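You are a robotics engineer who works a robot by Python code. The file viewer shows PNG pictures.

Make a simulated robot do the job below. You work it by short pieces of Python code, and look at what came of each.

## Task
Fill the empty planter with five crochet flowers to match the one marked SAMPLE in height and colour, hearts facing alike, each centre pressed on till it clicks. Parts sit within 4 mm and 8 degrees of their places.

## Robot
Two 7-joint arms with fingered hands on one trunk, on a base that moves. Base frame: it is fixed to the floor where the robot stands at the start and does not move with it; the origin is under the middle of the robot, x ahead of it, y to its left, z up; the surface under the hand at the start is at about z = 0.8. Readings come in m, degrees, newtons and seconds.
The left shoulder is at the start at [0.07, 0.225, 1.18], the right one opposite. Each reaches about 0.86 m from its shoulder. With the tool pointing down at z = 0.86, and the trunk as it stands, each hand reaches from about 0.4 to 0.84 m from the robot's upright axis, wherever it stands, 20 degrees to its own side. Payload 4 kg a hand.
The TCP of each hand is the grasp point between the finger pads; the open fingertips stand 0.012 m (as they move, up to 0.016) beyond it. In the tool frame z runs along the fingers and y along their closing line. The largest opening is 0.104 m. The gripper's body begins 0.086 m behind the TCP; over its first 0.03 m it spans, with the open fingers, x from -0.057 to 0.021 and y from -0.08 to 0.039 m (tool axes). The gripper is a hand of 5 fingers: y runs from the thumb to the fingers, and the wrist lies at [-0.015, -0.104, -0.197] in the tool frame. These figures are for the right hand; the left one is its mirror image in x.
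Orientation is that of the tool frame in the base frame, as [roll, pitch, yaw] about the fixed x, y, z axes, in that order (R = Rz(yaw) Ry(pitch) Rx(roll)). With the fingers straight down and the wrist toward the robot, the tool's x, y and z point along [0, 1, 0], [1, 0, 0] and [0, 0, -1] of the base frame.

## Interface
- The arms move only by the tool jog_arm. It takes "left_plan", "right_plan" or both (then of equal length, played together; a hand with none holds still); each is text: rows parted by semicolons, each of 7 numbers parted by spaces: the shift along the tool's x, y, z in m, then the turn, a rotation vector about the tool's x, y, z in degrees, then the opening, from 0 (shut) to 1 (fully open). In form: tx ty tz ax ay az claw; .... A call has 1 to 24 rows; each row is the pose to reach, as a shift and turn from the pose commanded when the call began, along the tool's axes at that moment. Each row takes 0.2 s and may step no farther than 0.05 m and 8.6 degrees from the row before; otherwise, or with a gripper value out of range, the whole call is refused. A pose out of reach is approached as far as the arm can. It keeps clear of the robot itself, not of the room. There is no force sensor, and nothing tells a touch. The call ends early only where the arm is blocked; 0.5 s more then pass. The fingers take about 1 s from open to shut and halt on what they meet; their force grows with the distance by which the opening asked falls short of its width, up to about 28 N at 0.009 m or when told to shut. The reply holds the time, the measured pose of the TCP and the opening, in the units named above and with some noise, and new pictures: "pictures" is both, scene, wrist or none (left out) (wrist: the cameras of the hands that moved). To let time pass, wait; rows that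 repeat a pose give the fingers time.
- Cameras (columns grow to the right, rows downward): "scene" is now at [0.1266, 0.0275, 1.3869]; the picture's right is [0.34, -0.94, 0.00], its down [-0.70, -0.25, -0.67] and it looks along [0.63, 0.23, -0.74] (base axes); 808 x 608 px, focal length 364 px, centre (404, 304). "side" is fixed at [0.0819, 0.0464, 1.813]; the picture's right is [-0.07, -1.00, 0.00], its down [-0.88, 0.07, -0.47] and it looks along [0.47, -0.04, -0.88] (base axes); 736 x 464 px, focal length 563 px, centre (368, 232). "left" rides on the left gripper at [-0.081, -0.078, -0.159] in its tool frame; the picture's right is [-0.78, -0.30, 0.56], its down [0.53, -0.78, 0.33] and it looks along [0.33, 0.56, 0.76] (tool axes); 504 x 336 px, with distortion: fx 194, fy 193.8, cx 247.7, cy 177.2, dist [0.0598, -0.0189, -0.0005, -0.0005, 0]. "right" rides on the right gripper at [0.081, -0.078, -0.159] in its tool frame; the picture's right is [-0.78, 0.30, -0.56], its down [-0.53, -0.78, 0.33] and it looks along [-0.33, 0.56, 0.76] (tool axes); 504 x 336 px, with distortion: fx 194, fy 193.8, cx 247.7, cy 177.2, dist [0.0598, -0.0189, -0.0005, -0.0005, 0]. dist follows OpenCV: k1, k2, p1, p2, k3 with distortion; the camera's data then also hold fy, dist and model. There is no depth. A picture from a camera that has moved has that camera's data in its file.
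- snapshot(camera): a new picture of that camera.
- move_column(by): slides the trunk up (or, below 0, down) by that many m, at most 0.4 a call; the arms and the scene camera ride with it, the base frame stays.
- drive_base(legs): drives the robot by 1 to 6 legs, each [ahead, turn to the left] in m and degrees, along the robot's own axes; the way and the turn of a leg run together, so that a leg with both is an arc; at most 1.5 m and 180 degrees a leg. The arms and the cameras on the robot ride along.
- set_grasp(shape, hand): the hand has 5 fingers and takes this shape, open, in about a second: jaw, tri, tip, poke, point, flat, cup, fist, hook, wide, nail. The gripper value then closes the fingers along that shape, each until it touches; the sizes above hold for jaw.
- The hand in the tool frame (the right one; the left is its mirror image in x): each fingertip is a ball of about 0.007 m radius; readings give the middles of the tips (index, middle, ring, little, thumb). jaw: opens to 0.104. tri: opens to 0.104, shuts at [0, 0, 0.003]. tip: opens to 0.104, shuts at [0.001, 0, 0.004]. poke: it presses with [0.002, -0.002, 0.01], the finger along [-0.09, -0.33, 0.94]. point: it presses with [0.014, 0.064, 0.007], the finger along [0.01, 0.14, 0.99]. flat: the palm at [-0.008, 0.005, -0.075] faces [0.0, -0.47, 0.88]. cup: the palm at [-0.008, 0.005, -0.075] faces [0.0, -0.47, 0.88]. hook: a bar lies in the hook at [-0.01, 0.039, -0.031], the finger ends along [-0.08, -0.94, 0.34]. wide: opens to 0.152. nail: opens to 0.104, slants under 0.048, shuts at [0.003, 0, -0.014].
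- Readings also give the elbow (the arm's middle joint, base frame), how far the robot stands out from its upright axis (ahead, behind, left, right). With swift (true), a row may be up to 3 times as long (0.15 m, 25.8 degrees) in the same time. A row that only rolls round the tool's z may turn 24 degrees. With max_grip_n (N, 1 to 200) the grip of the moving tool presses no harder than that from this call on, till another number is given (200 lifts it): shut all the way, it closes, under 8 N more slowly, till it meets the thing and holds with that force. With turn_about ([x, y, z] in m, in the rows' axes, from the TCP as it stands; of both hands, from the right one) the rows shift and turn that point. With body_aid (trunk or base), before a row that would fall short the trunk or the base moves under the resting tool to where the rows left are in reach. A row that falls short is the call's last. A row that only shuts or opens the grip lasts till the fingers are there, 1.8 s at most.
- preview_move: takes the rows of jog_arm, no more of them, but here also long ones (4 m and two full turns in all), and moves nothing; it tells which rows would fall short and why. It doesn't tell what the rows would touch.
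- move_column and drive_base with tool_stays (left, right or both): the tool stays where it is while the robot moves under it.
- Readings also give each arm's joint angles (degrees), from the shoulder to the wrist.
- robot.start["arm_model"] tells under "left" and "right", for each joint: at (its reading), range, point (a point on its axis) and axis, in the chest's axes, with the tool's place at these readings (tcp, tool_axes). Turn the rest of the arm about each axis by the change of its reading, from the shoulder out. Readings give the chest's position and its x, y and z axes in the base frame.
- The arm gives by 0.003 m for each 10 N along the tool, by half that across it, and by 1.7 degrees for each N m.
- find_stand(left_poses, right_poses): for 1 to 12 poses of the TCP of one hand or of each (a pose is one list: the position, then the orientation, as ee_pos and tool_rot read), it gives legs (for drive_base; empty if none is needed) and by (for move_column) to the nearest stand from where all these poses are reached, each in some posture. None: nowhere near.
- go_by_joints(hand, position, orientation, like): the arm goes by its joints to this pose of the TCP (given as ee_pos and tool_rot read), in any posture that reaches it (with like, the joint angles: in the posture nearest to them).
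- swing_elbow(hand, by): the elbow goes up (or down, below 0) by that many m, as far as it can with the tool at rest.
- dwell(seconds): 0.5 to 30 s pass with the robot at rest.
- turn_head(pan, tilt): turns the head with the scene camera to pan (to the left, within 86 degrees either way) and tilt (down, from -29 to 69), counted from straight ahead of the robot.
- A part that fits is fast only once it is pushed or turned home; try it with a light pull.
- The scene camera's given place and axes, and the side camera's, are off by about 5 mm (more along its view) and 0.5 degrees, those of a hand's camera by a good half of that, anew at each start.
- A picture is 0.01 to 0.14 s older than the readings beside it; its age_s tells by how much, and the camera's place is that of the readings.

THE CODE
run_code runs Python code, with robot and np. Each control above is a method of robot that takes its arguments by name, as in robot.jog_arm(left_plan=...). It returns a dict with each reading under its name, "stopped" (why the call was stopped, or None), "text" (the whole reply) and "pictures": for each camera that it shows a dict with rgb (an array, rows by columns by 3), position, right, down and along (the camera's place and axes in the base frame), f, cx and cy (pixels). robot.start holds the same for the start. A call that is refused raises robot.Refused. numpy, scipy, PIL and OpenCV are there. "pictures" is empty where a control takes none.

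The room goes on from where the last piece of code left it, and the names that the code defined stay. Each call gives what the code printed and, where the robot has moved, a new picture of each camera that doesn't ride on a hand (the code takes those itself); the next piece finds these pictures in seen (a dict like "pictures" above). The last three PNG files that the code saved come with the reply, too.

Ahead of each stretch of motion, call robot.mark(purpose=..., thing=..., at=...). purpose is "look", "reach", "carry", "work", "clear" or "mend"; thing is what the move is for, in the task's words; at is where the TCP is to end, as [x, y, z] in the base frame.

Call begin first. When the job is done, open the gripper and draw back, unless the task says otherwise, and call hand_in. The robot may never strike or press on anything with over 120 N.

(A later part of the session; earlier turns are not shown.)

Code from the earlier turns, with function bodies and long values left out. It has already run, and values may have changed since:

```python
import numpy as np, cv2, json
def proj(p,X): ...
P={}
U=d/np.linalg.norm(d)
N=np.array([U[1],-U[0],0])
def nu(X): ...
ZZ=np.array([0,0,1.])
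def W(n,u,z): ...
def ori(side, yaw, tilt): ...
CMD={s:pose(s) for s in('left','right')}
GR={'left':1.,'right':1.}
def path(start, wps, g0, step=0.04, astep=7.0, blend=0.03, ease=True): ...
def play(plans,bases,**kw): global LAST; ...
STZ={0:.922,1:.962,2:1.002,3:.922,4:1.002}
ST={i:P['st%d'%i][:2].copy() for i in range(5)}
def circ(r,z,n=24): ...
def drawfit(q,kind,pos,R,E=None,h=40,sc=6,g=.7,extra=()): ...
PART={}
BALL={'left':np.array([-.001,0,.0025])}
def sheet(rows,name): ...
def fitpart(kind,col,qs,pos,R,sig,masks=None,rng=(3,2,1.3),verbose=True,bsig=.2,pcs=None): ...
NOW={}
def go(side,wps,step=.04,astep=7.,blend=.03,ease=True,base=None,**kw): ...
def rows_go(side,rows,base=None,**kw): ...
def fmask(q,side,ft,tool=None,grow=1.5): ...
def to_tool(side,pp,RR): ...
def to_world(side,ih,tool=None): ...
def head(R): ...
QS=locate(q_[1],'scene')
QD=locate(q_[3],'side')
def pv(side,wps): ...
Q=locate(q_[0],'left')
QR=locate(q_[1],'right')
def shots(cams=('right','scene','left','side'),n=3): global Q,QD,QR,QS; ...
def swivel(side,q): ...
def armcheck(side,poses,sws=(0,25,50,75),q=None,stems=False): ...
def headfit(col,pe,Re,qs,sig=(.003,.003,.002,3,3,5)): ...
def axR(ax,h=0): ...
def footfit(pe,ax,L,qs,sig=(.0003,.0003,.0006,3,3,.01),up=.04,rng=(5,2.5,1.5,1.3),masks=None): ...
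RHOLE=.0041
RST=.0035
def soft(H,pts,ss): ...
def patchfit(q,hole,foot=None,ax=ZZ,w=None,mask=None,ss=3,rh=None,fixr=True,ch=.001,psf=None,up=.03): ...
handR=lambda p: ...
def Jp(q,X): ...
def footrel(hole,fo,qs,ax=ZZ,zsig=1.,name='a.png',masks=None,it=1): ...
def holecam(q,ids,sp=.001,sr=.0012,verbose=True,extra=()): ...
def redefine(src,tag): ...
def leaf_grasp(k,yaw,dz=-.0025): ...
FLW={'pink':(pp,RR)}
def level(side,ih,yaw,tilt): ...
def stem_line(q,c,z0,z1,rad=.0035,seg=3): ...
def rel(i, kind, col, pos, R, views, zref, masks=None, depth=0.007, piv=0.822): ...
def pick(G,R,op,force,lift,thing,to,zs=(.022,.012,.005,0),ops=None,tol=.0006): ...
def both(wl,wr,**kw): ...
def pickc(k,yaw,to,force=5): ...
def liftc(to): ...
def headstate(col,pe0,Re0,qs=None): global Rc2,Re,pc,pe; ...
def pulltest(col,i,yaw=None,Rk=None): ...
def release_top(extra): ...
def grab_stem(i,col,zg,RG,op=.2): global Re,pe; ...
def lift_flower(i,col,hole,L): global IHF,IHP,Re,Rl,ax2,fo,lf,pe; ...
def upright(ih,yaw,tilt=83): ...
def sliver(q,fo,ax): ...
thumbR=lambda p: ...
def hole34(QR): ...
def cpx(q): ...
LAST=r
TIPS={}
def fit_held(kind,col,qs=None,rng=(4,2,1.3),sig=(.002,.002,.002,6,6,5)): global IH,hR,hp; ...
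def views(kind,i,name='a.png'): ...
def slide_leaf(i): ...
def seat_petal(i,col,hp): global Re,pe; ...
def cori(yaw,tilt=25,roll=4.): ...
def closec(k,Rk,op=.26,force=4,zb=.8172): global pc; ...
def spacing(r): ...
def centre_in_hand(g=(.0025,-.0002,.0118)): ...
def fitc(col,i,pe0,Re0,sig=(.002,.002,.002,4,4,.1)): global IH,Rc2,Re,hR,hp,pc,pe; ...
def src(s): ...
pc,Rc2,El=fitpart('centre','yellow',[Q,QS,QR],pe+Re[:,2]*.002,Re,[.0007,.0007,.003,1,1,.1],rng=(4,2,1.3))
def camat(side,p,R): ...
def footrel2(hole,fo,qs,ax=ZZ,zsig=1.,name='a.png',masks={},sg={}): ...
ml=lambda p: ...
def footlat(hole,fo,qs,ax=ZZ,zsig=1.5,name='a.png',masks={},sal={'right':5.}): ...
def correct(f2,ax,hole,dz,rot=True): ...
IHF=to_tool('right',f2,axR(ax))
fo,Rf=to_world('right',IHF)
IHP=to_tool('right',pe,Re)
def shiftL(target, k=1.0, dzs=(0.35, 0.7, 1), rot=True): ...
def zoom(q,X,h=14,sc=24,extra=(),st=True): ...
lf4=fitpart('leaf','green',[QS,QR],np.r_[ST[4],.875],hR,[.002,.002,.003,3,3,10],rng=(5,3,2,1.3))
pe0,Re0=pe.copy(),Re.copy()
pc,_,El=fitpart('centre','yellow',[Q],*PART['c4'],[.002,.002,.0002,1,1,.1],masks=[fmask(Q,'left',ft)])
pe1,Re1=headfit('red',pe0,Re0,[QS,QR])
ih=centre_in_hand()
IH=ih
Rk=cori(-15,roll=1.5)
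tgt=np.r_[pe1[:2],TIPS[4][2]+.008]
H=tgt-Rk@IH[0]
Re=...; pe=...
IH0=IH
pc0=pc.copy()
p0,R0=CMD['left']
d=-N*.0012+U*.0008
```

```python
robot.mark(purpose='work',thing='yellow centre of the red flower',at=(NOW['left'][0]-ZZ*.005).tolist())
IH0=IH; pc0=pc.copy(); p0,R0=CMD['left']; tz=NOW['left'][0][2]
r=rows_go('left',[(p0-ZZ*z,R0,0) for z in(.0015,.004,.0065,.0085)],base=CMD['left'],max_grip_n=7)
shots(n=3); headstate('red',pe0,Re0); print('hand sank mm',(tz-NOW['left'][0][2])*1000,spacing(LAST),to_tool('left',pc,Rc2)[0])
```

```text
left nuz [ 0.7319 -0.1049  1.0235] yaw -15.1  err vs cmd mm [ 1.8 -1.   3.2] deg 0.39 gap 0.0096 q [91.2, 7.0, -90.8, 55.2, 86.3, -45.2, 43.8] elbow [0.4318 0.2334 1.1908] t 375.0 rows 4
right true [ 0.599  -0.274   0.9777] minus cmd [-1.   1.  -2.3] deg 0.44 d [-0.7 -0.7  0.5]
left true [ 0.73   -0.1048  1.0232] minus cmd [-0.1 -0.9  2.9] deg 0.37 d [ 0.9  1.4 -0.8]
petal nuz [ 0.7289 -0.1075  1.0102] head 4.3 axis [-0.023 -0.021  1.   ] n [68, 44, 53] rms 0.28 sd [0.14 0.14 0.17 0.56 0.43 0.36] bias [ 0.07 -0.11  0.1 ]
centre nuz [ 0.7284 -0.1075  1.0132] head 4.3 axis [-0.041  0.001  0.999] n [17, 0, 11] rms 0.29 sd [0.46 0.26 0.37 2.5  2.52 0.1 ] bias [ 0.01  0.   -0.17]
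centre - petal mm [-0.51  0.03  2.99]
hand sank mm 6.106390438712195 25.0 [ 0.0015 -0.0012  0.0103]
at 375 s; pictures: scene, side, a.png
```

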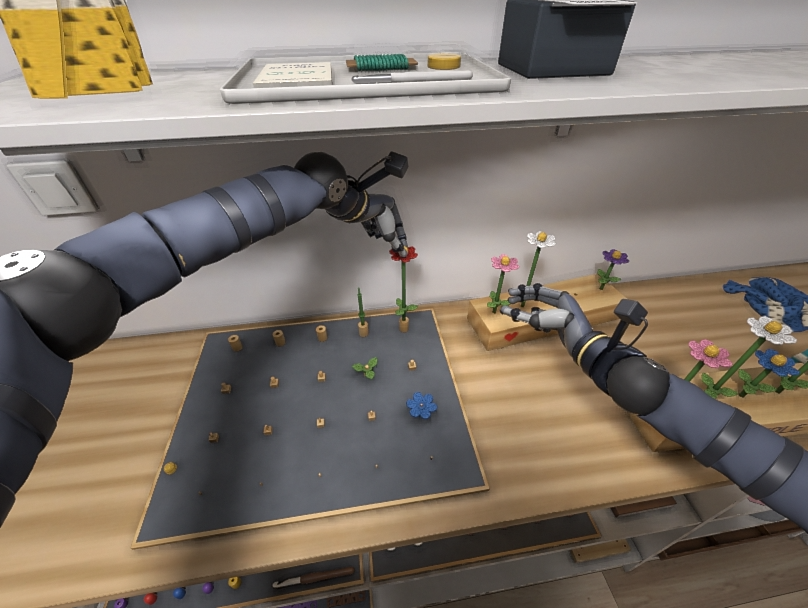

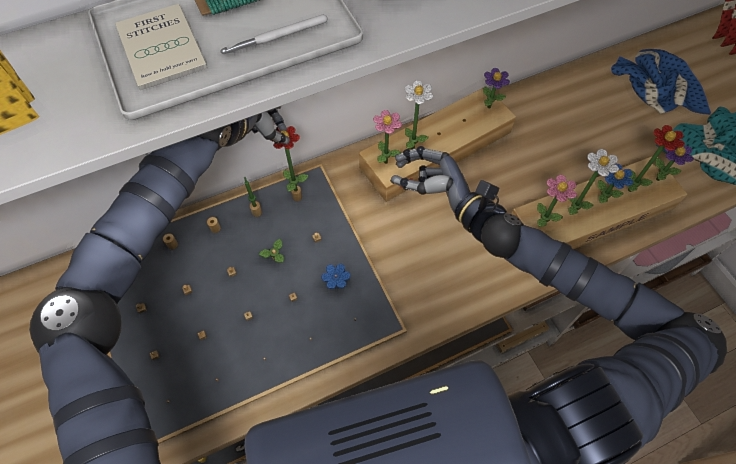

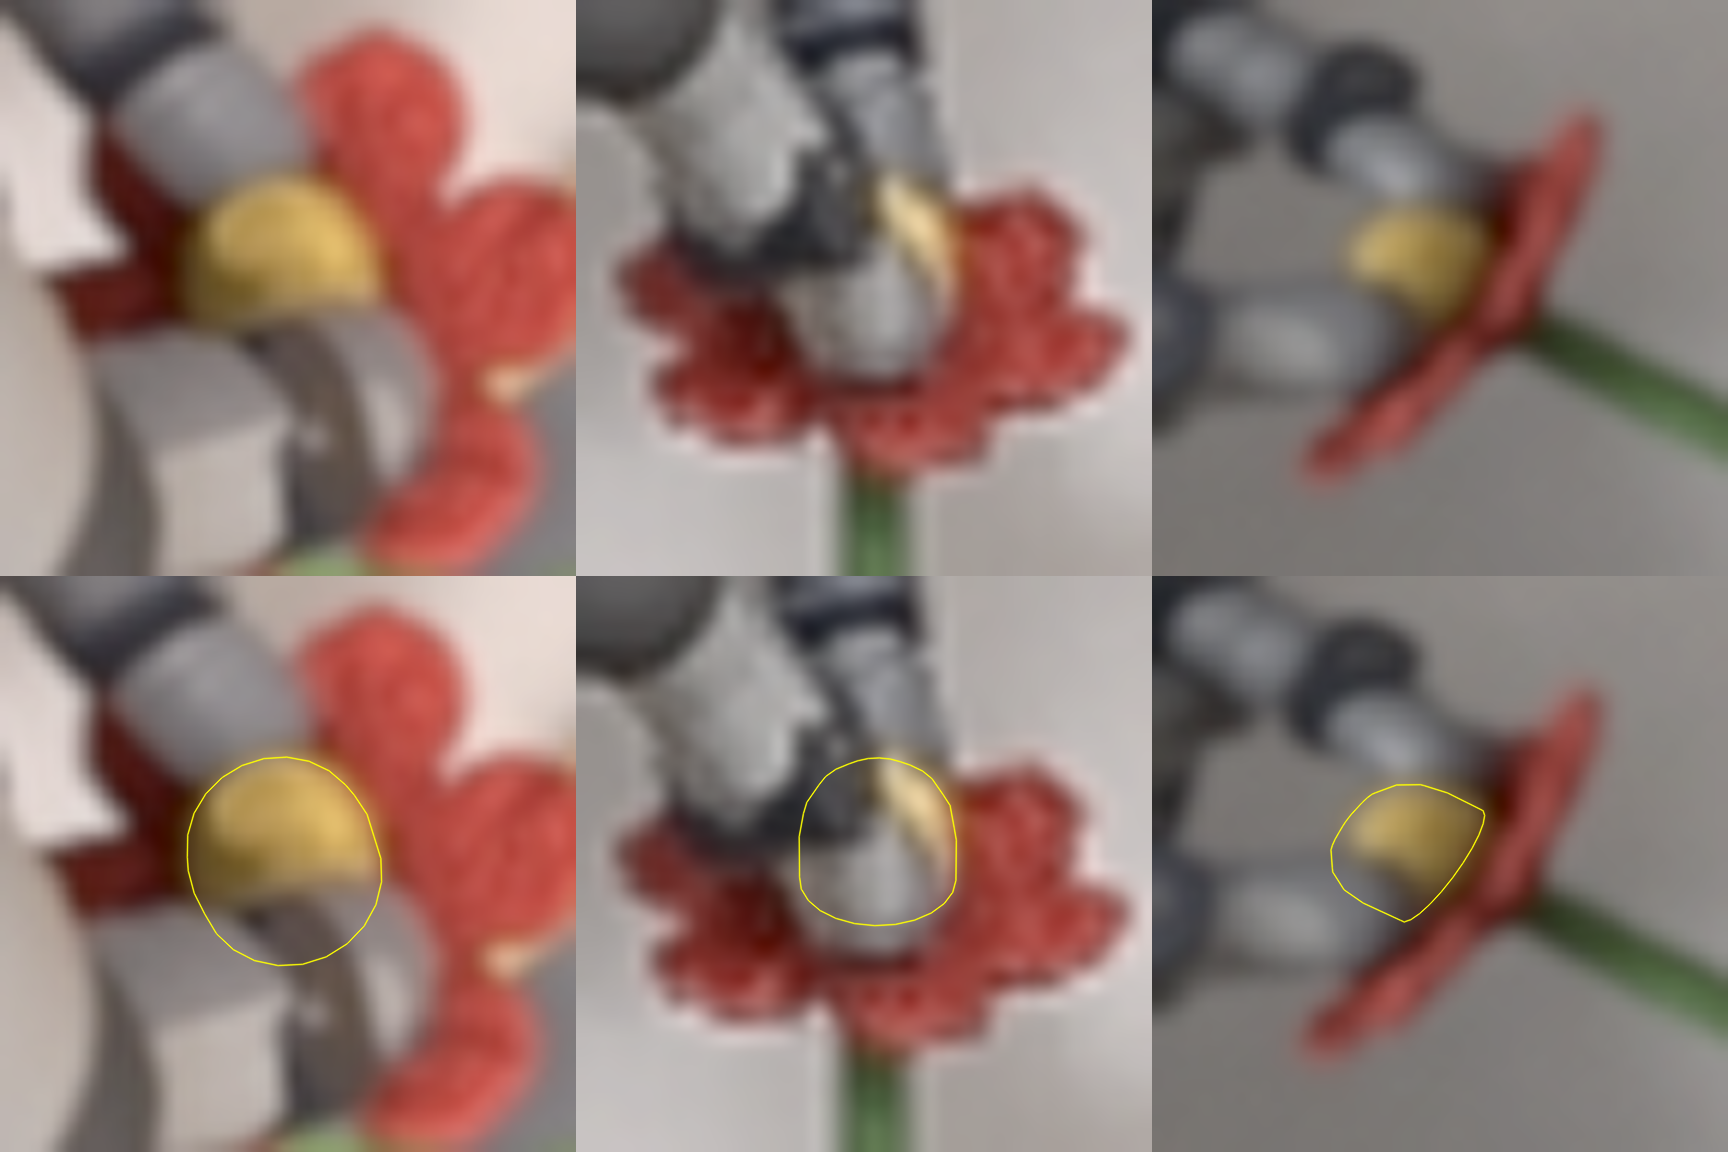

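```python
p0,R0=CMD['left']
r=rows_go('left',[(p0-ZZ*.0013,R0,0)],base=CMD['left'])
shots(n=3); Qa,QSa,QRa=Q,QS,QR; headstate('red',pe0,Re0); print(spacing(LAST))
l0=fitpart('leaf','green',[QS,QR],*lf4[:2],[.002,.002,.004,2,2,8],rng=(4,2,1.3))
p0,R0=CMD['left']
robot.mark(purpose='work',thing='yellow centre of the red flower',at=(p0+ZZ*.0095).tolist())
r=rows_go('left',[(p0+ZZ*z,R0,0) for z in(.003,.0065,.01)],base=CMD['left'],max_grip_n=3.5); print(spacing(r))
shots(n=3); X=np.r_[ST[4],1.012]
sheet([[drawfit(q,None,X,np.eye(3),h=h,sc=s) for q,h,s in((Qa,36,8),(QSa,24,12),(QRa,24,12))],[drawfit(q,None,X,np.eye(3),h=h,sc=s) for q,h,s in((Q,36,8),(QS,24,12),(QR,24,12))]],'b.png')
headstate('red',pe0+ZZ*.003,Re0)
l1=fitpart('leaf','green',[QS,QR],lf4[0]+ZZ*.002,lf4[1],[.002,.002,.004,2,2,8],rng=(4,2,1.3))
import os; os.remove('a.png')
```

```text
left nuz [ 0.7318 -0.104   1.0239] yaw -15.0  err vs cmd mm [ 1.6 -0.1  4.9] deg 0.35 gap 0.0074 q [91.1, 6.9, -90.7, 54.9, 86.4, -45.1, 43.5] elbow [0.4285 0.2361 1.1924] t 375.5 rows 1
right true [ 0.5987 -0.2745  0.9784] minus cmd [-1.3  0.5 -1.6] deg 0.39 d [ 0.3 -0.9  1.1]
left true [ 0.7314 -0.1043  1.0237] minus cmd [ 1.3 -0.4  4.7] deg 0.35 d [0.5 0.2 0. ]
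petal nuz [ 0.7306 -0.1077  1.0102] head 4.5 axis [-0.016 -0.02   1.   ] n [70, 44, 51] rms 0.30 sd [0.13 0.14 0.17 0.53 0.43 0.35] bias [ 0.06 -0.05  0.17]
centre nuz [ 0.7303 -0.1076  1.0129] head 4.5 axis [-0.012 -0.001  1.   ] n [13, 0, 11] rms 0.17 sd [0.46 0.26 0.33 2.47 2.56 0.1 ] bias [ 0.01  0.   -0.1 ]
centre - petal mm [-0.25  0.05  2.65]
24.9
leaf nuz [ 0.73   -0.1072  0.8746] head 20.6 axis [ 0.004 -0.002  1.   ] n [54, 61] rms 0.49 sd [0.4  0.34 0.35 0.81 0.74 0.69] bias [0.1  0.27]
left nuz [ 0.7309 -0.104   1.0302] yaw -15.1  err vs cmd mm [ 0.8 -0.1  1.2] deg 0.16 gap 0.0059 q [91.7, 6.9, -90.3, 55.1, 86.5, -46.0, 43.7] elbow [0.4308 0.2356 1.197 ] t 376.6 rows 3
26.6
right true [ 0.5999 -0.2742  0.9777] minus cmd [-0.1  0.8 -2.3] deg 0.37 d [ 0.1 -1.   0.7]
left true [ 0.7307 -0.1051  1.0297] minus cmd [ 0.5 -1.2  0.7] deg 0.16 d [ 1.1 -0.2  0.4]
petal nuz [ 0.7303 -0.108   1.014 ] head 2.3 axis [-0.019 -0.02   1.   ] n [65, 46, 53] rms 0.30 sd [0.14 0.15 0.16 0.55 0.43 0.38] bias [ 0.1  -0.11  0.09]
centre nuz [ 0.7297 -0.1082  1.0166] head 2.3 axis [-0.029 -0.007  1.   ] n [16, 0, 13] rms 0.17 sd [0.39 0.24 0.34 2.31 2.45 0.1 ] bias [-0.04  0.   -0.19]
centre - petal mm [-0.69 -0.26  2.66]
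leaf nuz [ 0.7291 -0.1075  0.8791] head 18.1 axis [ 0. -0.  1.] n [56, 61] rms 0.32 sd [0.36 0.32 0.32 0.72 0.68 0.65] bias [0.17 0.22]
at 377 s; pictures: scene, side, b.png
```

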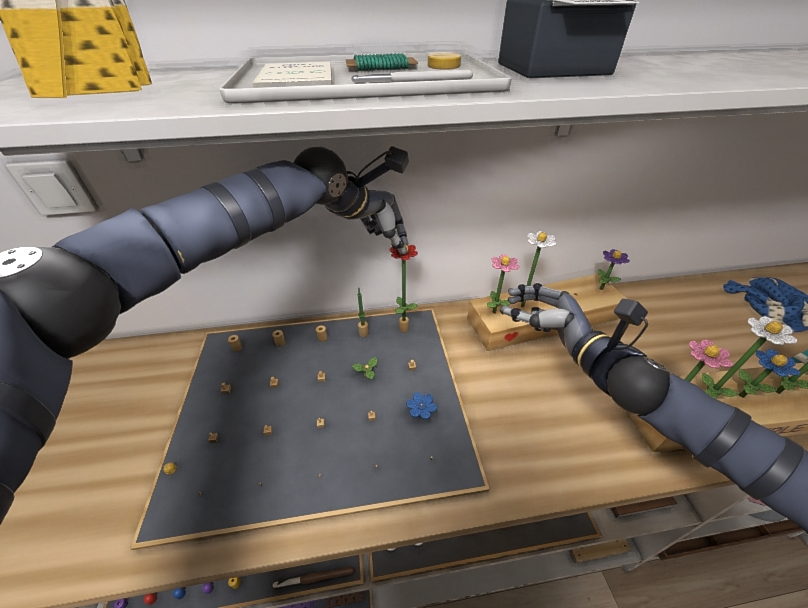

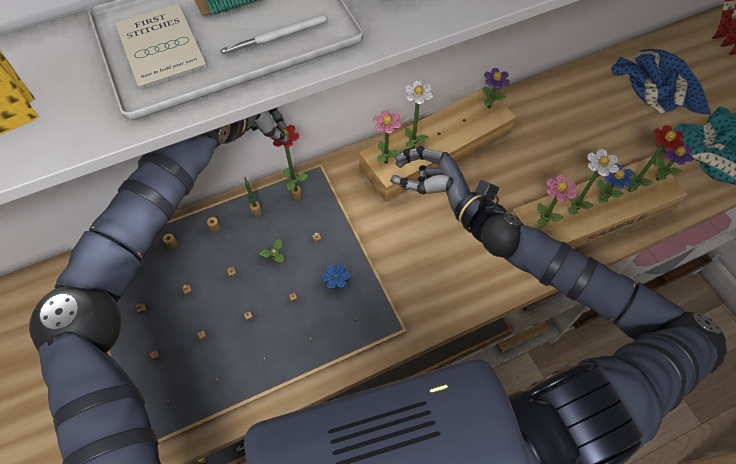

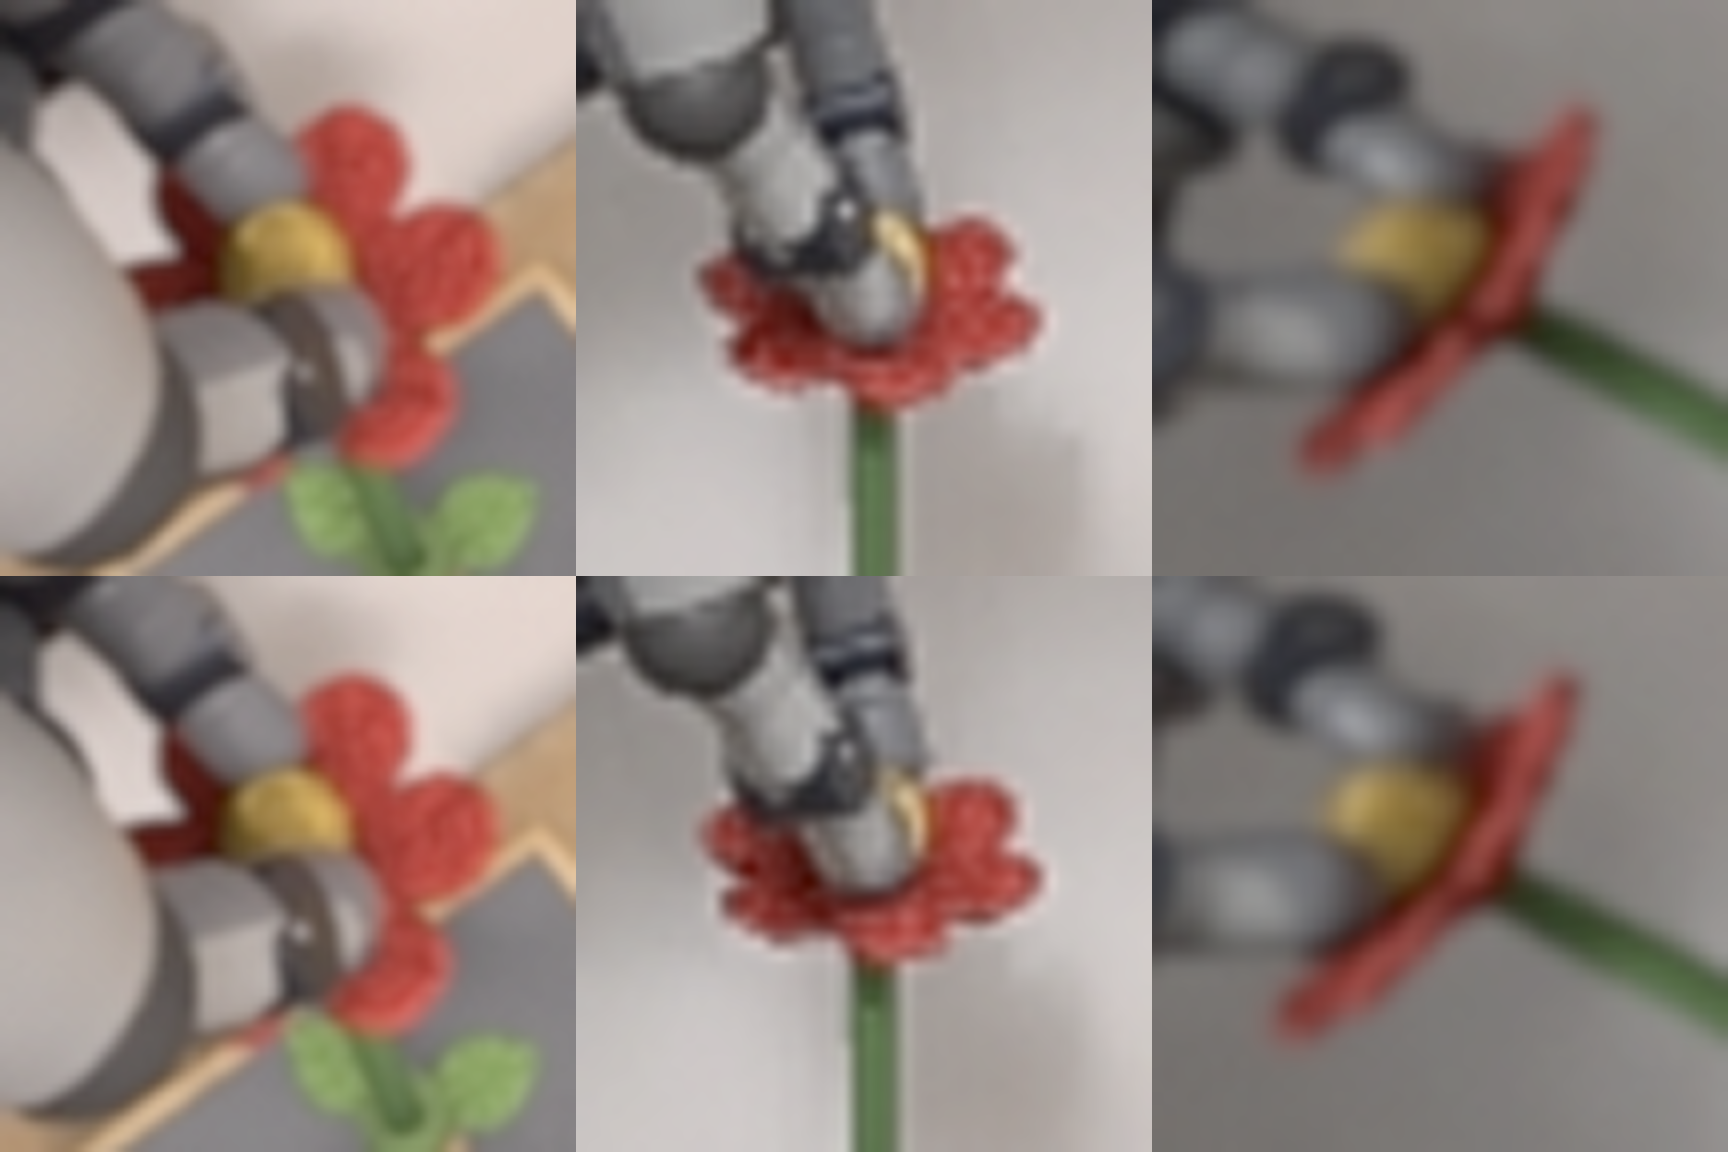

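```python
print('swivel',swivel('right',np.array(LAST['right_joint angles'])))
for yaw in(-65,-72):
    RG=ori('right',yaw,83); G=np.r_[ST[4],.93]-RG@BALL['right']
    armcheck('right',[(G,RG)],sws=(15,30,45,60)); print(pv('right',[(W(.63,-.15,.95),ori('right',yaw+5,82),.2),(G,RG,.2)]))
for yaw in(-92,-98):
    R_=ori('right',yaw,83)
    armcheck('right',[(W(.62,-.40,.995),ori('right',yaw+8,83)),(W(.635,-.485,.995),R_),(P['h3']+ZZ*.133,R_),(P['h3']+ZZ*.087,R_)],sws=(0,15,30,45))
    print(pv('right',[(W(.63,-.15,.95),ori('right',-65,82),.2),(G,RG,.2),(G+ZZ*.057,RG,0),(W(.62,-.15,.995),RG,0),(W(.62,-.40,.995),ori('right',yaw+8,83),0),(W(.635,-.485,.995),R_,0),(P['h3']+ZZ*.133,R_,0),(P['h3']+ZZ*.087,R_,0)]))
Gl3,RL3=leaf_grasp('lp3',-15); print(nu(Gl3),head(PART['lp3'][1]))
for p_,R_ in[(Gl3+ZZ*.1,RL3),(Gl3+ZZ*.1-U*.04,RL3),(Gl3+ZZ*.12-U*.08,RL3),(Gl3+ZZ*.06,RL3)]:
    q=camat('left',p_,R_); print(nu(p_),nu(q['position']),proj(q,P['h3']).round(),proj(q,P['h2']).round(),Jp(q,P['h3']).round(2).tolist())
```

```text
swivel 71.10560873176381
[ 0.7274 -0.1075  0.9303] sw15 q2 3 q7 150 bench 0.039 sample 0.255 | sw30 q2 11 q7 159 bench 0.041 sample 0.209 | sw45 q2 18 q7 167 bench 0.055 sample 0.164 | sw60 q2 23 q7 176 bench 0.059 sample 0.126
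every row is in reach
[ 0.7274 -0.1072  0.9303] sw15 q2 1 q7 155 bench 0.034 sample 0.264 | sw30 q2 9 q7 162 bench 0.043 sample 0.215 | sw45 q2 15 q7 170 bench 0.056 sample 0.172 | sw60 q2 19 q7 178 bench 0.059 sample 0.137
every row is in reach
[ 0.62  -0.4    0.995] sw0 q2 1 q7 107 bench 0.084 sample 0.117 | sw15 q2 14 q7 124 bench 0.093 sample 0.117 | sw30 q2 26 q7 139 bench 0.104 sample 0.117 | sw45 q2 38 q7 152 bench 0.114 sample 0.111
[ 0.635 -0.485  0.995] sw0 q2 5 q7 109 bench 0.075 sample 0.059 | sw15 q2 16 q7 125 bench 0.084 sample 0.059 | sw30 q2 28 q7 140 bench 0.100 sample 0.059 | sw45 q2 39 q7 153 bench 0.115 sample 0.055
[ 0.7282 -0.5016  0.9923] sw0 q2 9 q7 119 bench 0.067 sample 0.067 | sw15 q2 19 q7 133 bench 0.075 sample 0.056 | sw30 q2 28 q7 145 bench 0.084 sample 0.044 | sw45 q2 38 q7 157 bench 0.099 sample 0.028
[ 0.7282 -0.5016  0.9463] sw0 q2 8 q7 129 bench 0.045 sample 0.067 | sw15 q2 17 q7 142 bench 0.048 sample 0.057 | sw30 q2 27 q7 154 bench 0.057 sample 0.046 | sw45 q2 36 q7 164 bench 0.070 sample 0.032
every row is in reach
[ 0.62  -0.4    0.995] sw0 q2 1 q7 118 bench 0.081 sample 0.137 | sw15 q2 13 q7 131 bench 0.088 sample 0.137 | sw30 q2 26 q7 143 bench 0.101 sample 0.133 | sw45 q2 38 q7 155 bench 0.114 sample 0.121
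[ 0.635 -0.485  0.995] sw0 q2 4 q7 120 bench 0.071 sample 0.079 | sw15 q2 16 q7 133 bench 0.081 sample 0.079 | sw30 q2 27 q7 144 bench 0.096 sample 0.076 | sw45 q2 39 q7 156 bench 0.106 sample 0.069
[ 0.7282 -0.5016  0.9923] sw0 q2 8 q7 130 bench 0.061 sample 0.087 | sw15 q2 18 q7 140 bench 0.076 sample 0.074 | sw30 q2 27 q7 150 bench 0.085 sample 0.058 | sw45 q2 37 q7 160 bench 0.100 sample 0.042
[ 0.7282 -0.5016  0.9463] sw0 q2 7 q7 140 bench 0.047 sample 0.087 | sw15 q2 16 q7 149 bench 0.050 sample 0.075 | sw30 q2 26 q7 158 bench 0.058 sample 0.061 | sw45 q2 34 q7 167 bench 0.071 sample 0.046
every row is in reach
[ 0.6225 -0.006   0.8248] 75.14398010621285
[ 0.6225 -0.006   0.9248] [0.5405 0.0078 1.1064] [438.  38.] [418.  56.] [[-0.54, -0.36, 0.33], [-0.15, 0.23, -0.58]]
[ 0.6225 -0.046   0.9248] [ 0.5405 -0.0322  1.1064] [423.  47.] [402.  66.] [[-0.53, -0.37, 0.3], [-0.16, 0.24, -0.57]]
[ 0.6225 -0.086   0.9448] [ 0.5405 -0.0722  1.1264] [402.  68.] [381.  86.] [[-0.49, -0.37, 0.26], [-0.18, 0.24, -0.51]]
[ 0.6225 -0.006   0.8848] [0.5405 0.0078 1.0664] [452.  13.] [431.  31.] [[-0.6, -0.37, 0.37], [-0.13, 0.23, -0.68]]
at 377 s; pictures: scene, side
```

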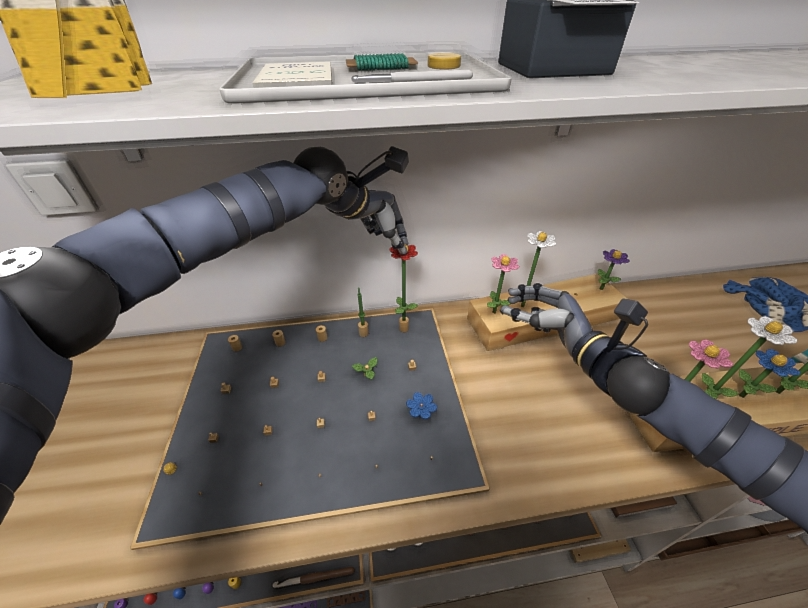

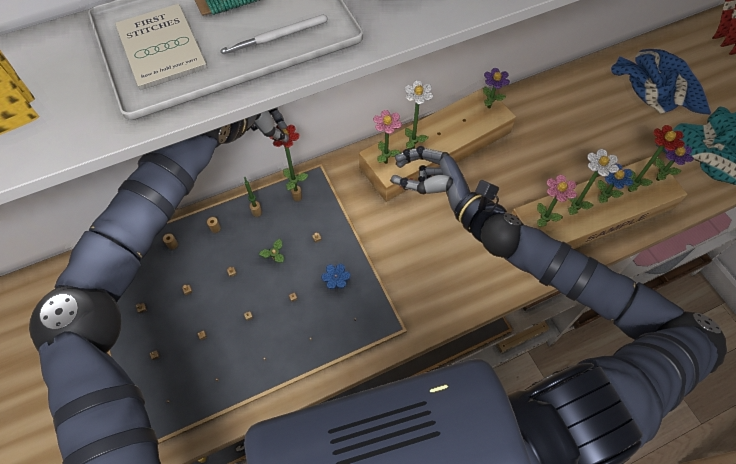

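```python
PARK=(W(.62,.075,.985),ori('left',-15,25),.32)
p0,Rk=CMD['left']; p1=p0-ZZ*.0042
rl=path((p1,Rk),[(p1+ZZ*.019,Rk,.3),(p1+ZZ*.019+U*.055-N*.02,Rk,.3),PARK],.3,.035,7.,.015)
RG=ori('right',-68,83); G=np.r_[ST[4],.93]-RG@BALL['right']; PRE=G-RG[:,2]*.03
rr=path(NOW['right'],[(W(.635,-.16,.948),ori('right',-62,82),.22),(PRE,RG,.2)],GR['right'],.026,4.5,.04)
print(len(rl),len(rr))
robot.mark(purpose='clear',thing='red flower',at=PARK[0].tolist())
r=play({'left':[(p1,Rk,0),(p1,Rk,.3)]},{'left':CMD['left']})
robot.mark(purpose='reach',thing='stem of the red flower',at=G.tolist())
r=play({'left':rl,'right':rr},{'left':CMD['left'],'right':NOW['right']})
shots(n=3); print('swivel',swivel('right',np.array(LAST['right_joint angles'])))
pe,Re=headfit('red',np.r_[ST[4],1.01],Re,[Q,QS,QR])
pc,Rc2,El=fitpart('centre','yellow',[Q,QS,QR],pe+Re[:,2]*.002,Re,[.0007,.0007,.003,1,1,.1],rng=(4,2,1.3))
sheet([[Q['rgb'],QR['rgb']],[drawfit(Q,'centre',pc,Rc2,h=30,sc=6),drawfit(QS,'centre',pc,Rc2,h=24,sc=7),drawfit(QR,'centre',pc,Rc2,h=30,sc=6)]],'a.png')
```

```text
9 10
left nuz [ 0.7315 -0.1028  1.025 ] yaw -15.0  err vs cmd mm [1.3 1.1 0.2] deg 0.22 gap 0.0331 q [91.3, 6.9, -90.4, 55.0, 86.2, -45.7, 43.6] elbow [0.4309 0.2364 1.1898] t 378.3 rows 2
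left nuz [0.6209 0.0749 0.9843] yaw -14.9  err vs cmd mm [ 0.9 -0.1 -0.7] deg 0.37 gap 0.0338 q [90.4, 44.9, -95.4, 99.3, 78.2, -41.9, 53.7] elbow [0.351  0.439  1.1827] t 380.8 rows 10
right nuz [ 0.6988 -0.1175  0.9351] yaw -67.9  err vs cmd mm [-1.   1.   1.1] deg 0.22 gap 0.0186 q [17.1, 3.5, -28.5, 93.3, -55.6, -49.4, 148.2] elbow [ 0.2117 -0.2411  0.8748] t 380.8 rows 10
right true [ 0.6994 -0.1181  0.9353] minus cmd [-0.4  0.4  1.3] deg 0.22 d [-0.1 -0.6  0.7]
left true [0.6216 0.075  0.9843] minus cmd [ 1.6  0.  -0.7] deg 0.37 d [-0.5 -0.4  0.5]
swivel 12.895314853543724
petal nuz [ 0.7294 -0.1066  1.0106] head 2.9 axis [-0.023  0.002  1.   ] n [102, 68, 65] rms 0.28 sd [0.17 0.1  0.07 0.2  0.29 0.39] bias [-0.2  -0.12  0.27]
centre nuz [ 0.7289 -0.107   1.0132] head 2.9 axis [0.002 0.008 1.   ] n [41, 27, 55] rms 0.39 sd [0.21 0.11 0.1  0.85 0.87 0.1 ] bias [-0.07 -0.06 -0.34]
at 381 s; pictures: scene, side, a.png
```

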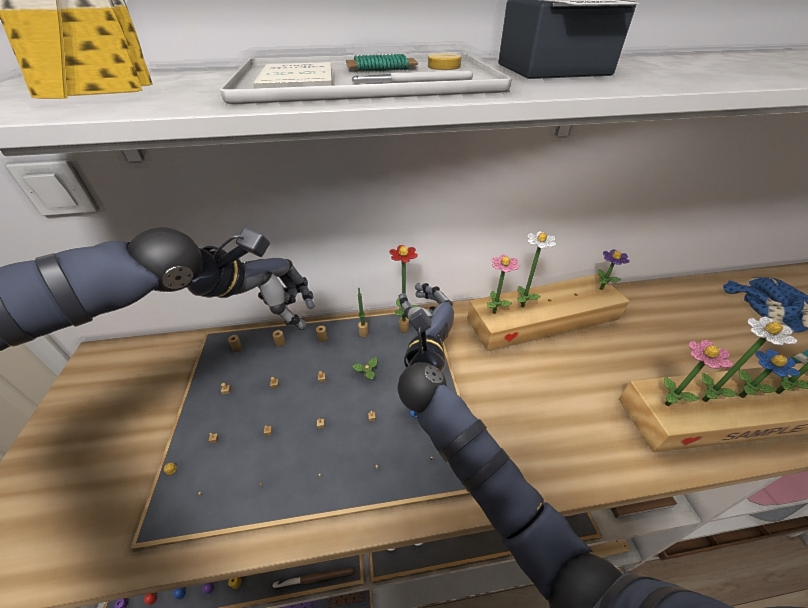

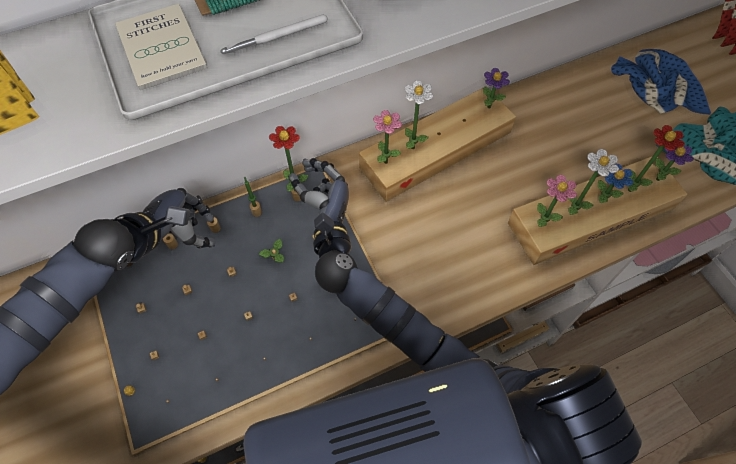

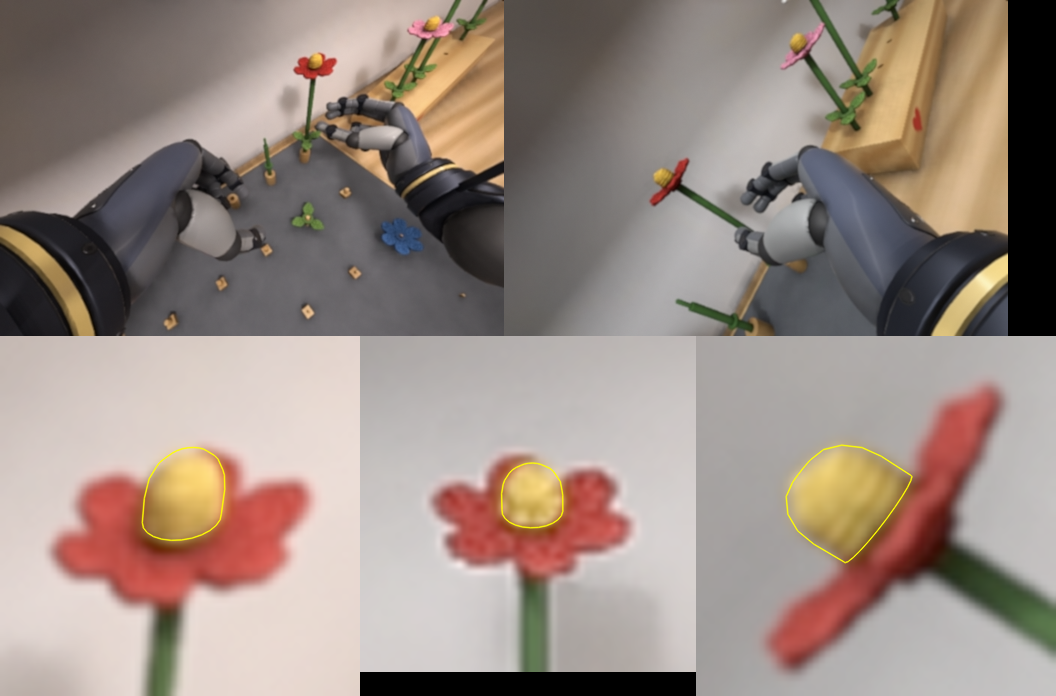

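```python
def dome(q,pe_,Re_):
    c=proj(q,pe_+Re_[:,2]*.008); d=proj(q,pe_+Re_[:,2]*.018)-c; d/=np.linalg.norm(d)
    p2,_,E=fitpart('centre','yellow',[q],pe_+Re_[:,2]*.002,Re_,[.0003,.0003,.003,.5,.5,.1],masks=[lambda p:(p-c)@d<0],rng=(3,2,1.3),verbose=False,bsig=.02)
    return round((p2-pe_)@Re_[:,2]*1000,2),len(E[0])
pr_,Rr_,_=fitpart('petal','red',[QR],pe,Re,[.001,.001,.002,2,2,3]); print('red',dome(QR,pr_,Rr_))
pp_,Rp_,_=fitpart('petal','pink',[QR],*FLW['pink'],[.001,.001,.002,2,2,3]); print('pink',dome(QR,pp_,Rp_))
r=grab_stem(4,'red',.93,RG)
```

```text
petal nuz [ 0.7297 -0.1071  1.0107] head 2.7 axis [-0.049 -0.005  0.999] n [50] rms 0.28 sd [0.85 0.37 0.15 0.31 0.45 0.98] bias [-0.07]
red (np.float64(1.93), 28)
petal nuz [ 0.701  -0.3002  0.9884] head 45.1 axis [-0.013  0.018  1.   ] n [99] rms 0.60 sd [0.8  0.52 0.2  0.28 0.35 0.79] bias [-0.07]
pink (np.float64(0.99), 24)
right nuz [ 0.727  -0.1055  0.9306] yaw -67.7  err vs cmd mm [0.1 1.5 0.3] deg 0.30 gap 0.0186 q [21.6, 1.4, -28.8, 85.6, -57.2, -47.9, 151.3] elbow [ 0.234  -0.2307  0.8847] t 381.8 rows 4
right true [ 0.7279 -0.1071  0.9307] minus cmd [ 1.  -0.   0.4] deg 0.29 d [ 0.3 -1.4  1.1]
left true [0.6218 0.0751 0.9844] minus cmd [ 1.8  0.1 -0.6] deg 0.37 d [-0.4 -0.4  0.4]
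petal nuz [ 0.7297 -0.1069  1.0102] head 3.1 axis [-0.029  0.003  1.   ] n [102, 68, 74] rms 0.27 sd [0.17 0.09 0.07 0.19 0.26 0.36] bias [-0.19 -0.15  0.14]
off in tool mm [-0.52 -0.13 -0.7 ]
right nuz [ 0.7251 -0.1078  0.9304] yaw -67.8  err vs cmd mm [-1.1 -0.6  0.1] deg 0.26 gap 0.0009 q [21.4, 1.5, -28.8, 85.9, -57.2, -47.9, 151.2] elbow [ 0.2353 -0.231   0.8838] t 383.3 rows 2
right true [ 0.7262 -0.1079  0.9307] minus cmd [-0.  -0.7  0.4] deg 0.26 d [-0.6 -0.4  0.9]
left true [0.6217 0.075  0.9843] minus cmd [ 1.7  0.  -0.7] deg 0.38 d [-0.3 -0.3  0.6]
petal nuz [ 0.7297 -0.1085  1.0105] head 6.2 axis [-0.025  0.002  1.   ] n [99, 64, 49] rms 0.33 sd [0.18 0.1  0.09 0.22 0.3  0.39] bias [-0.23 -0.17  0.44]
stem in tool [-0.0003  0.0014  0.0035] [[0.0085, 0.0096, 0.0038], [-0.0086, 0.0107, 0.0042], [-0.0252, -0.0067, -0.0602], [-0.0359, -0.0076, -0.0653], [-0.0005, -0.0088, 0.0038]]
at 383 s; pictures: scene, side, a.png
```

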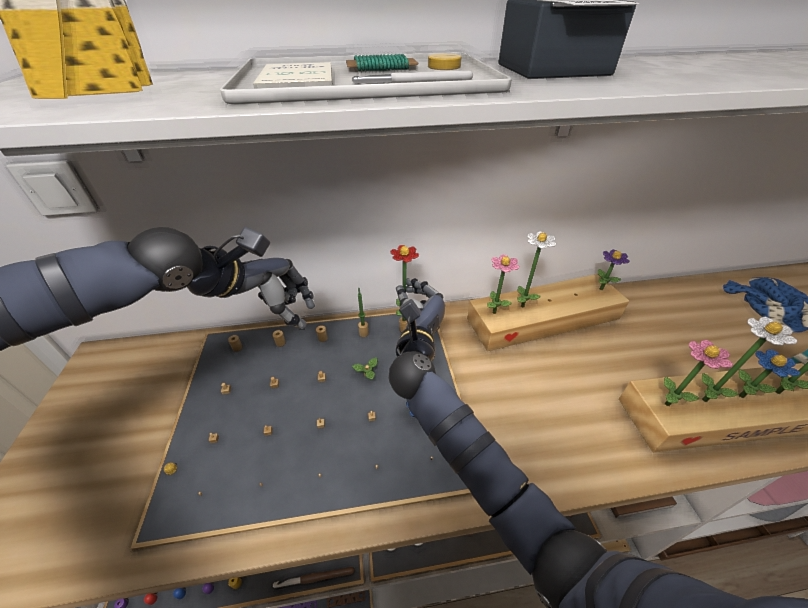

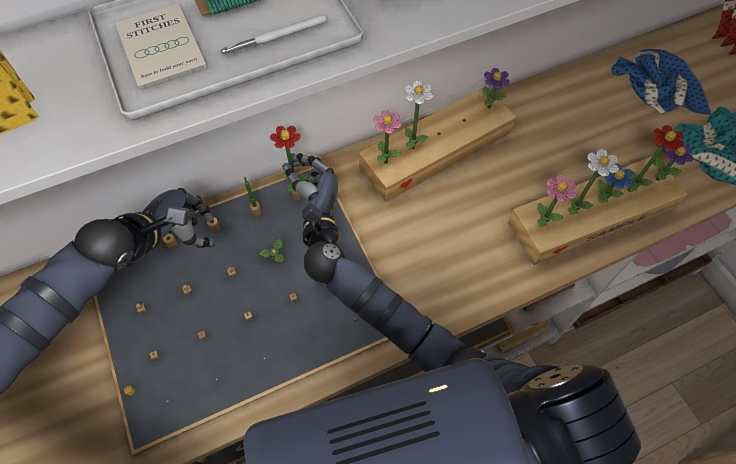

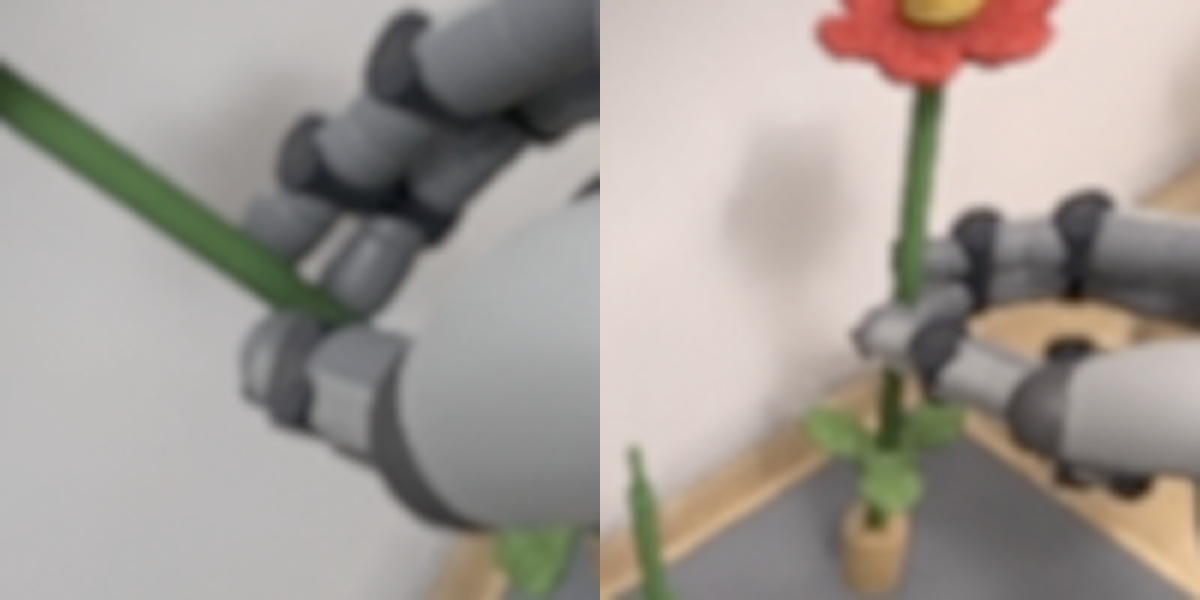

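```python
Re=axR(ZZ,head(Re)) if False else Re
lift_flower(4,'red',P['h3'],.2022)
print(pe[2]-fo[2],swivel('right',np.array(LAST['right_joint angles'])))
```

```text
right nuz [ 0.7195 -0.1061  0.9869] yaw -67.7  err vs cmd mm [-2.7  1.4 -0.4] deg 0.38 gap 0.001 q [23.6, 1.2, -28.0, 93.9, -49.2, -53.3, 140.0] elbow [ 0.2454 -0.2307  0.8908] t 384.7 rows 5
right true [ 0.7217 -0.1081  0.9875] minus cmd [-0.5 -0.6  0.2] deg 0.36 d [-0.4 -2.   2.1]
left true [0.6216 0.0751 0.9847] minus cmd [ 1.6  0.1 -0.3] deg 0.38 d [-0.5 -0.4  0.2]
petal nuz [ 0.7271 -0.1095  1.067 ] head 5.3 axis [-0.005 -0.011  1.   ] n [67, 68, 75] rms 0.31 sd [0.21 0.1  0.07 0.18 0.23 0.43] bias [-0.07 -0.1   0.4 ]
petal in tool [ 0.0794  0.0033 -0.0055] [[0.0085, 0.0096, 0.0038], [-0.0086, 0.0107, 0.0042], [-0.0248, -0.0054, -0.0615], [-0.0368, -0.0072, -0.0663], [-0.0005, -0.0088, 0.0038]]
foot [ 0.7242 -0.1069  0.864 ] axis [ 0.0141 -0.0129  0.9998] top shift [ 0.01 -0.01 -0.86] n [28, 48]
foot in tool [-0.1222 -0.      0.0182] axis [ 0.993   0.0163 -0.1168]
0.2030249517346745 12.924608308243084
at 385 s; pictures: scene, side, a.png
```

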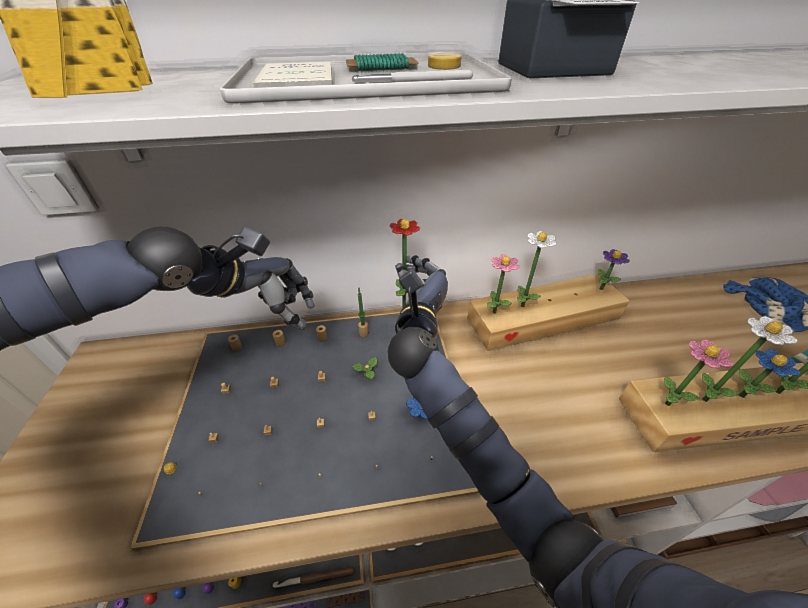

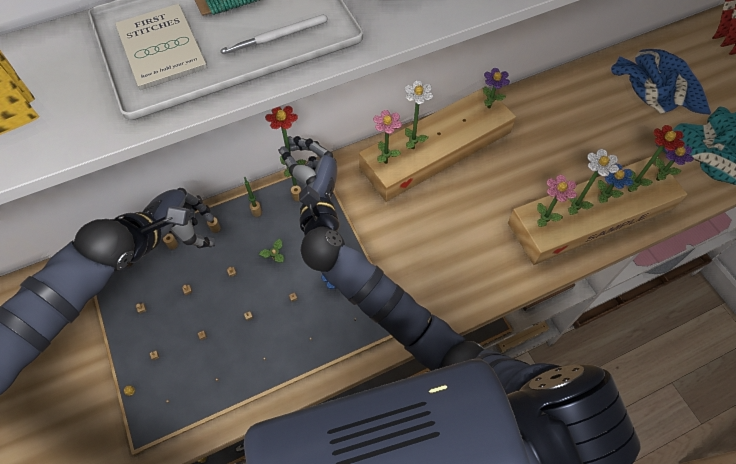

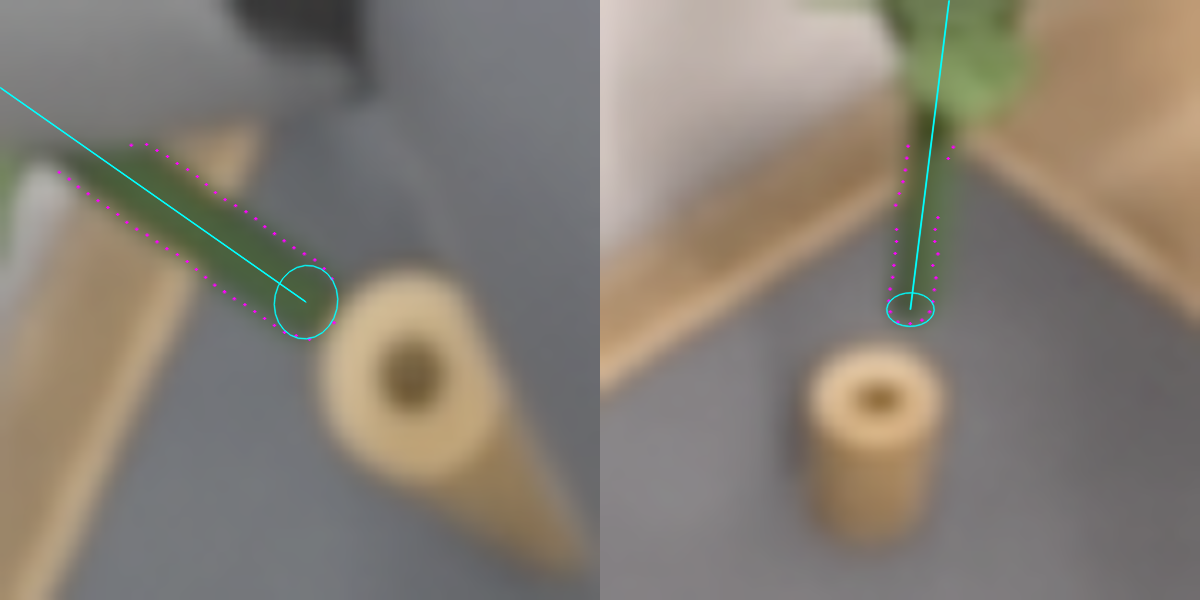

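```python
RP=upright(IHF,-96); HOV=P['h3']+ZZ*.014-RP@IHF[0]; print(nu(HOV)); zc=HOV[2]+.002
wr=[(W(.622,-.16,zc),upright(IHF,-71),0),(W(.62,-.37,zc),upright(IHF,-85),0),(W(.642,-.497,zc),RP,0),(HOV,RP,0)]; print(pv('right',wr+[(HOV-ZZ*.048,RP,0)]))
robot.mark(purpose='carry',thing='red flower',at=(HOV-ZZ*.048).tolist())
rr=path(NOW['right'],wr,0,.03,5.,.04)
LP=(W(.6225,-.012,.92),RL3,.32)
rl=path(NOW['left'],[LP],GR['left'],.02,7.,.04)
rl=[(NOW['left'][0],NOW['left'][1],GR['left'])]*7+rl
print(len(rr),len(rl))
r=play({'left':rl,'right':rr},{'left':NOW['left'],'right':NOW['right']})
shots(n=8); print('swivel',swivel('right',np.array(LAST['right_joint angles'])),r['right_fingertips'])
fo,Rf=to_world('right',IHF); pe,Re=to_world('right',IHP); print(nu(fo-P['h3'])*1000)
pe,Re=headfit('red',pe,Re,[QS,QR,QD]); print(to_tool('right',pe,Re)[0],IHP[0])
cc=[P['h3']+circ(RHOLE,0),fo+circ(RST,0)]
sheet([[Q['rgb'],QR['rgb']],[drawfit(q,None,fo,Re,h=h,sc=s,extra=cc) for q,h,s in((Q,16,12),(QS,16,12),(QR,24,8),(QD,16,12))]],'a.png')
```

```text
[ 0.7246 -0.4992  0.9968]
every row is in reach
20 14
left nuz [ 0.6234 -0.0117  0.9207] yaw -14.9  err vs cmd mm [0.9 0.3 0.7] deg 0.14 gap 0.0338 q [84.2, 31.2, -98.0, 93.2, 63.7, -39.2, 68.2] elbow [0.3932 0.3717 1.149 ] t 389.2 rows 20
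right nuz [ 0.7206 -0.4984  0.9939] yaw -96.3  err vs cmd mm [-4.   0.9 -2.9] deg 0.37 gap 0.0015 q [24.0, 25.9, -4.5, 85.6, -40.6, -50.1, 147.2] elbow [ 0.2371 -0.3731  0.9234] t 389.2 rows 20
no landmarks
right true [ 0.7206 -0.4984  0.9939] minus cmd [-4.   0.9 -2.9] deg 0.37 d [0. 0. 0.]
left true [ 0.6223 -0.0127  0.92  ] minus cmd [-0.2 -0.7  0. ] deg 0.13 d [1.5 0.5 0.1]
swivel 27.5544782962957 [[0.0085, 0.0096, 0.0038], [-0.0086, 0.0107, 0.0042], [-0.0248, -0.0054, -0.0615], [-0.0368, -0.0072, -0.0676], [-0.0005, -0.0088, 0.0038]]
[-3.6374  1.0453 11.1203]
petal nuz [ 0.7193 -0.5013  1.0737] head -25.2 axis [-0.087  0.022  0.996] n [67, 106, 74] rms 0.31 sd [0.22 0.1  0.07 0.16 0.28 0.34] bias [-0.08  0.31 -0.17]
[ 0.0791  0.0042 -0.01  ] [ 0.0794  0.0033 -0.0055]
at 389 s; pictures: scene, side, a.png
```

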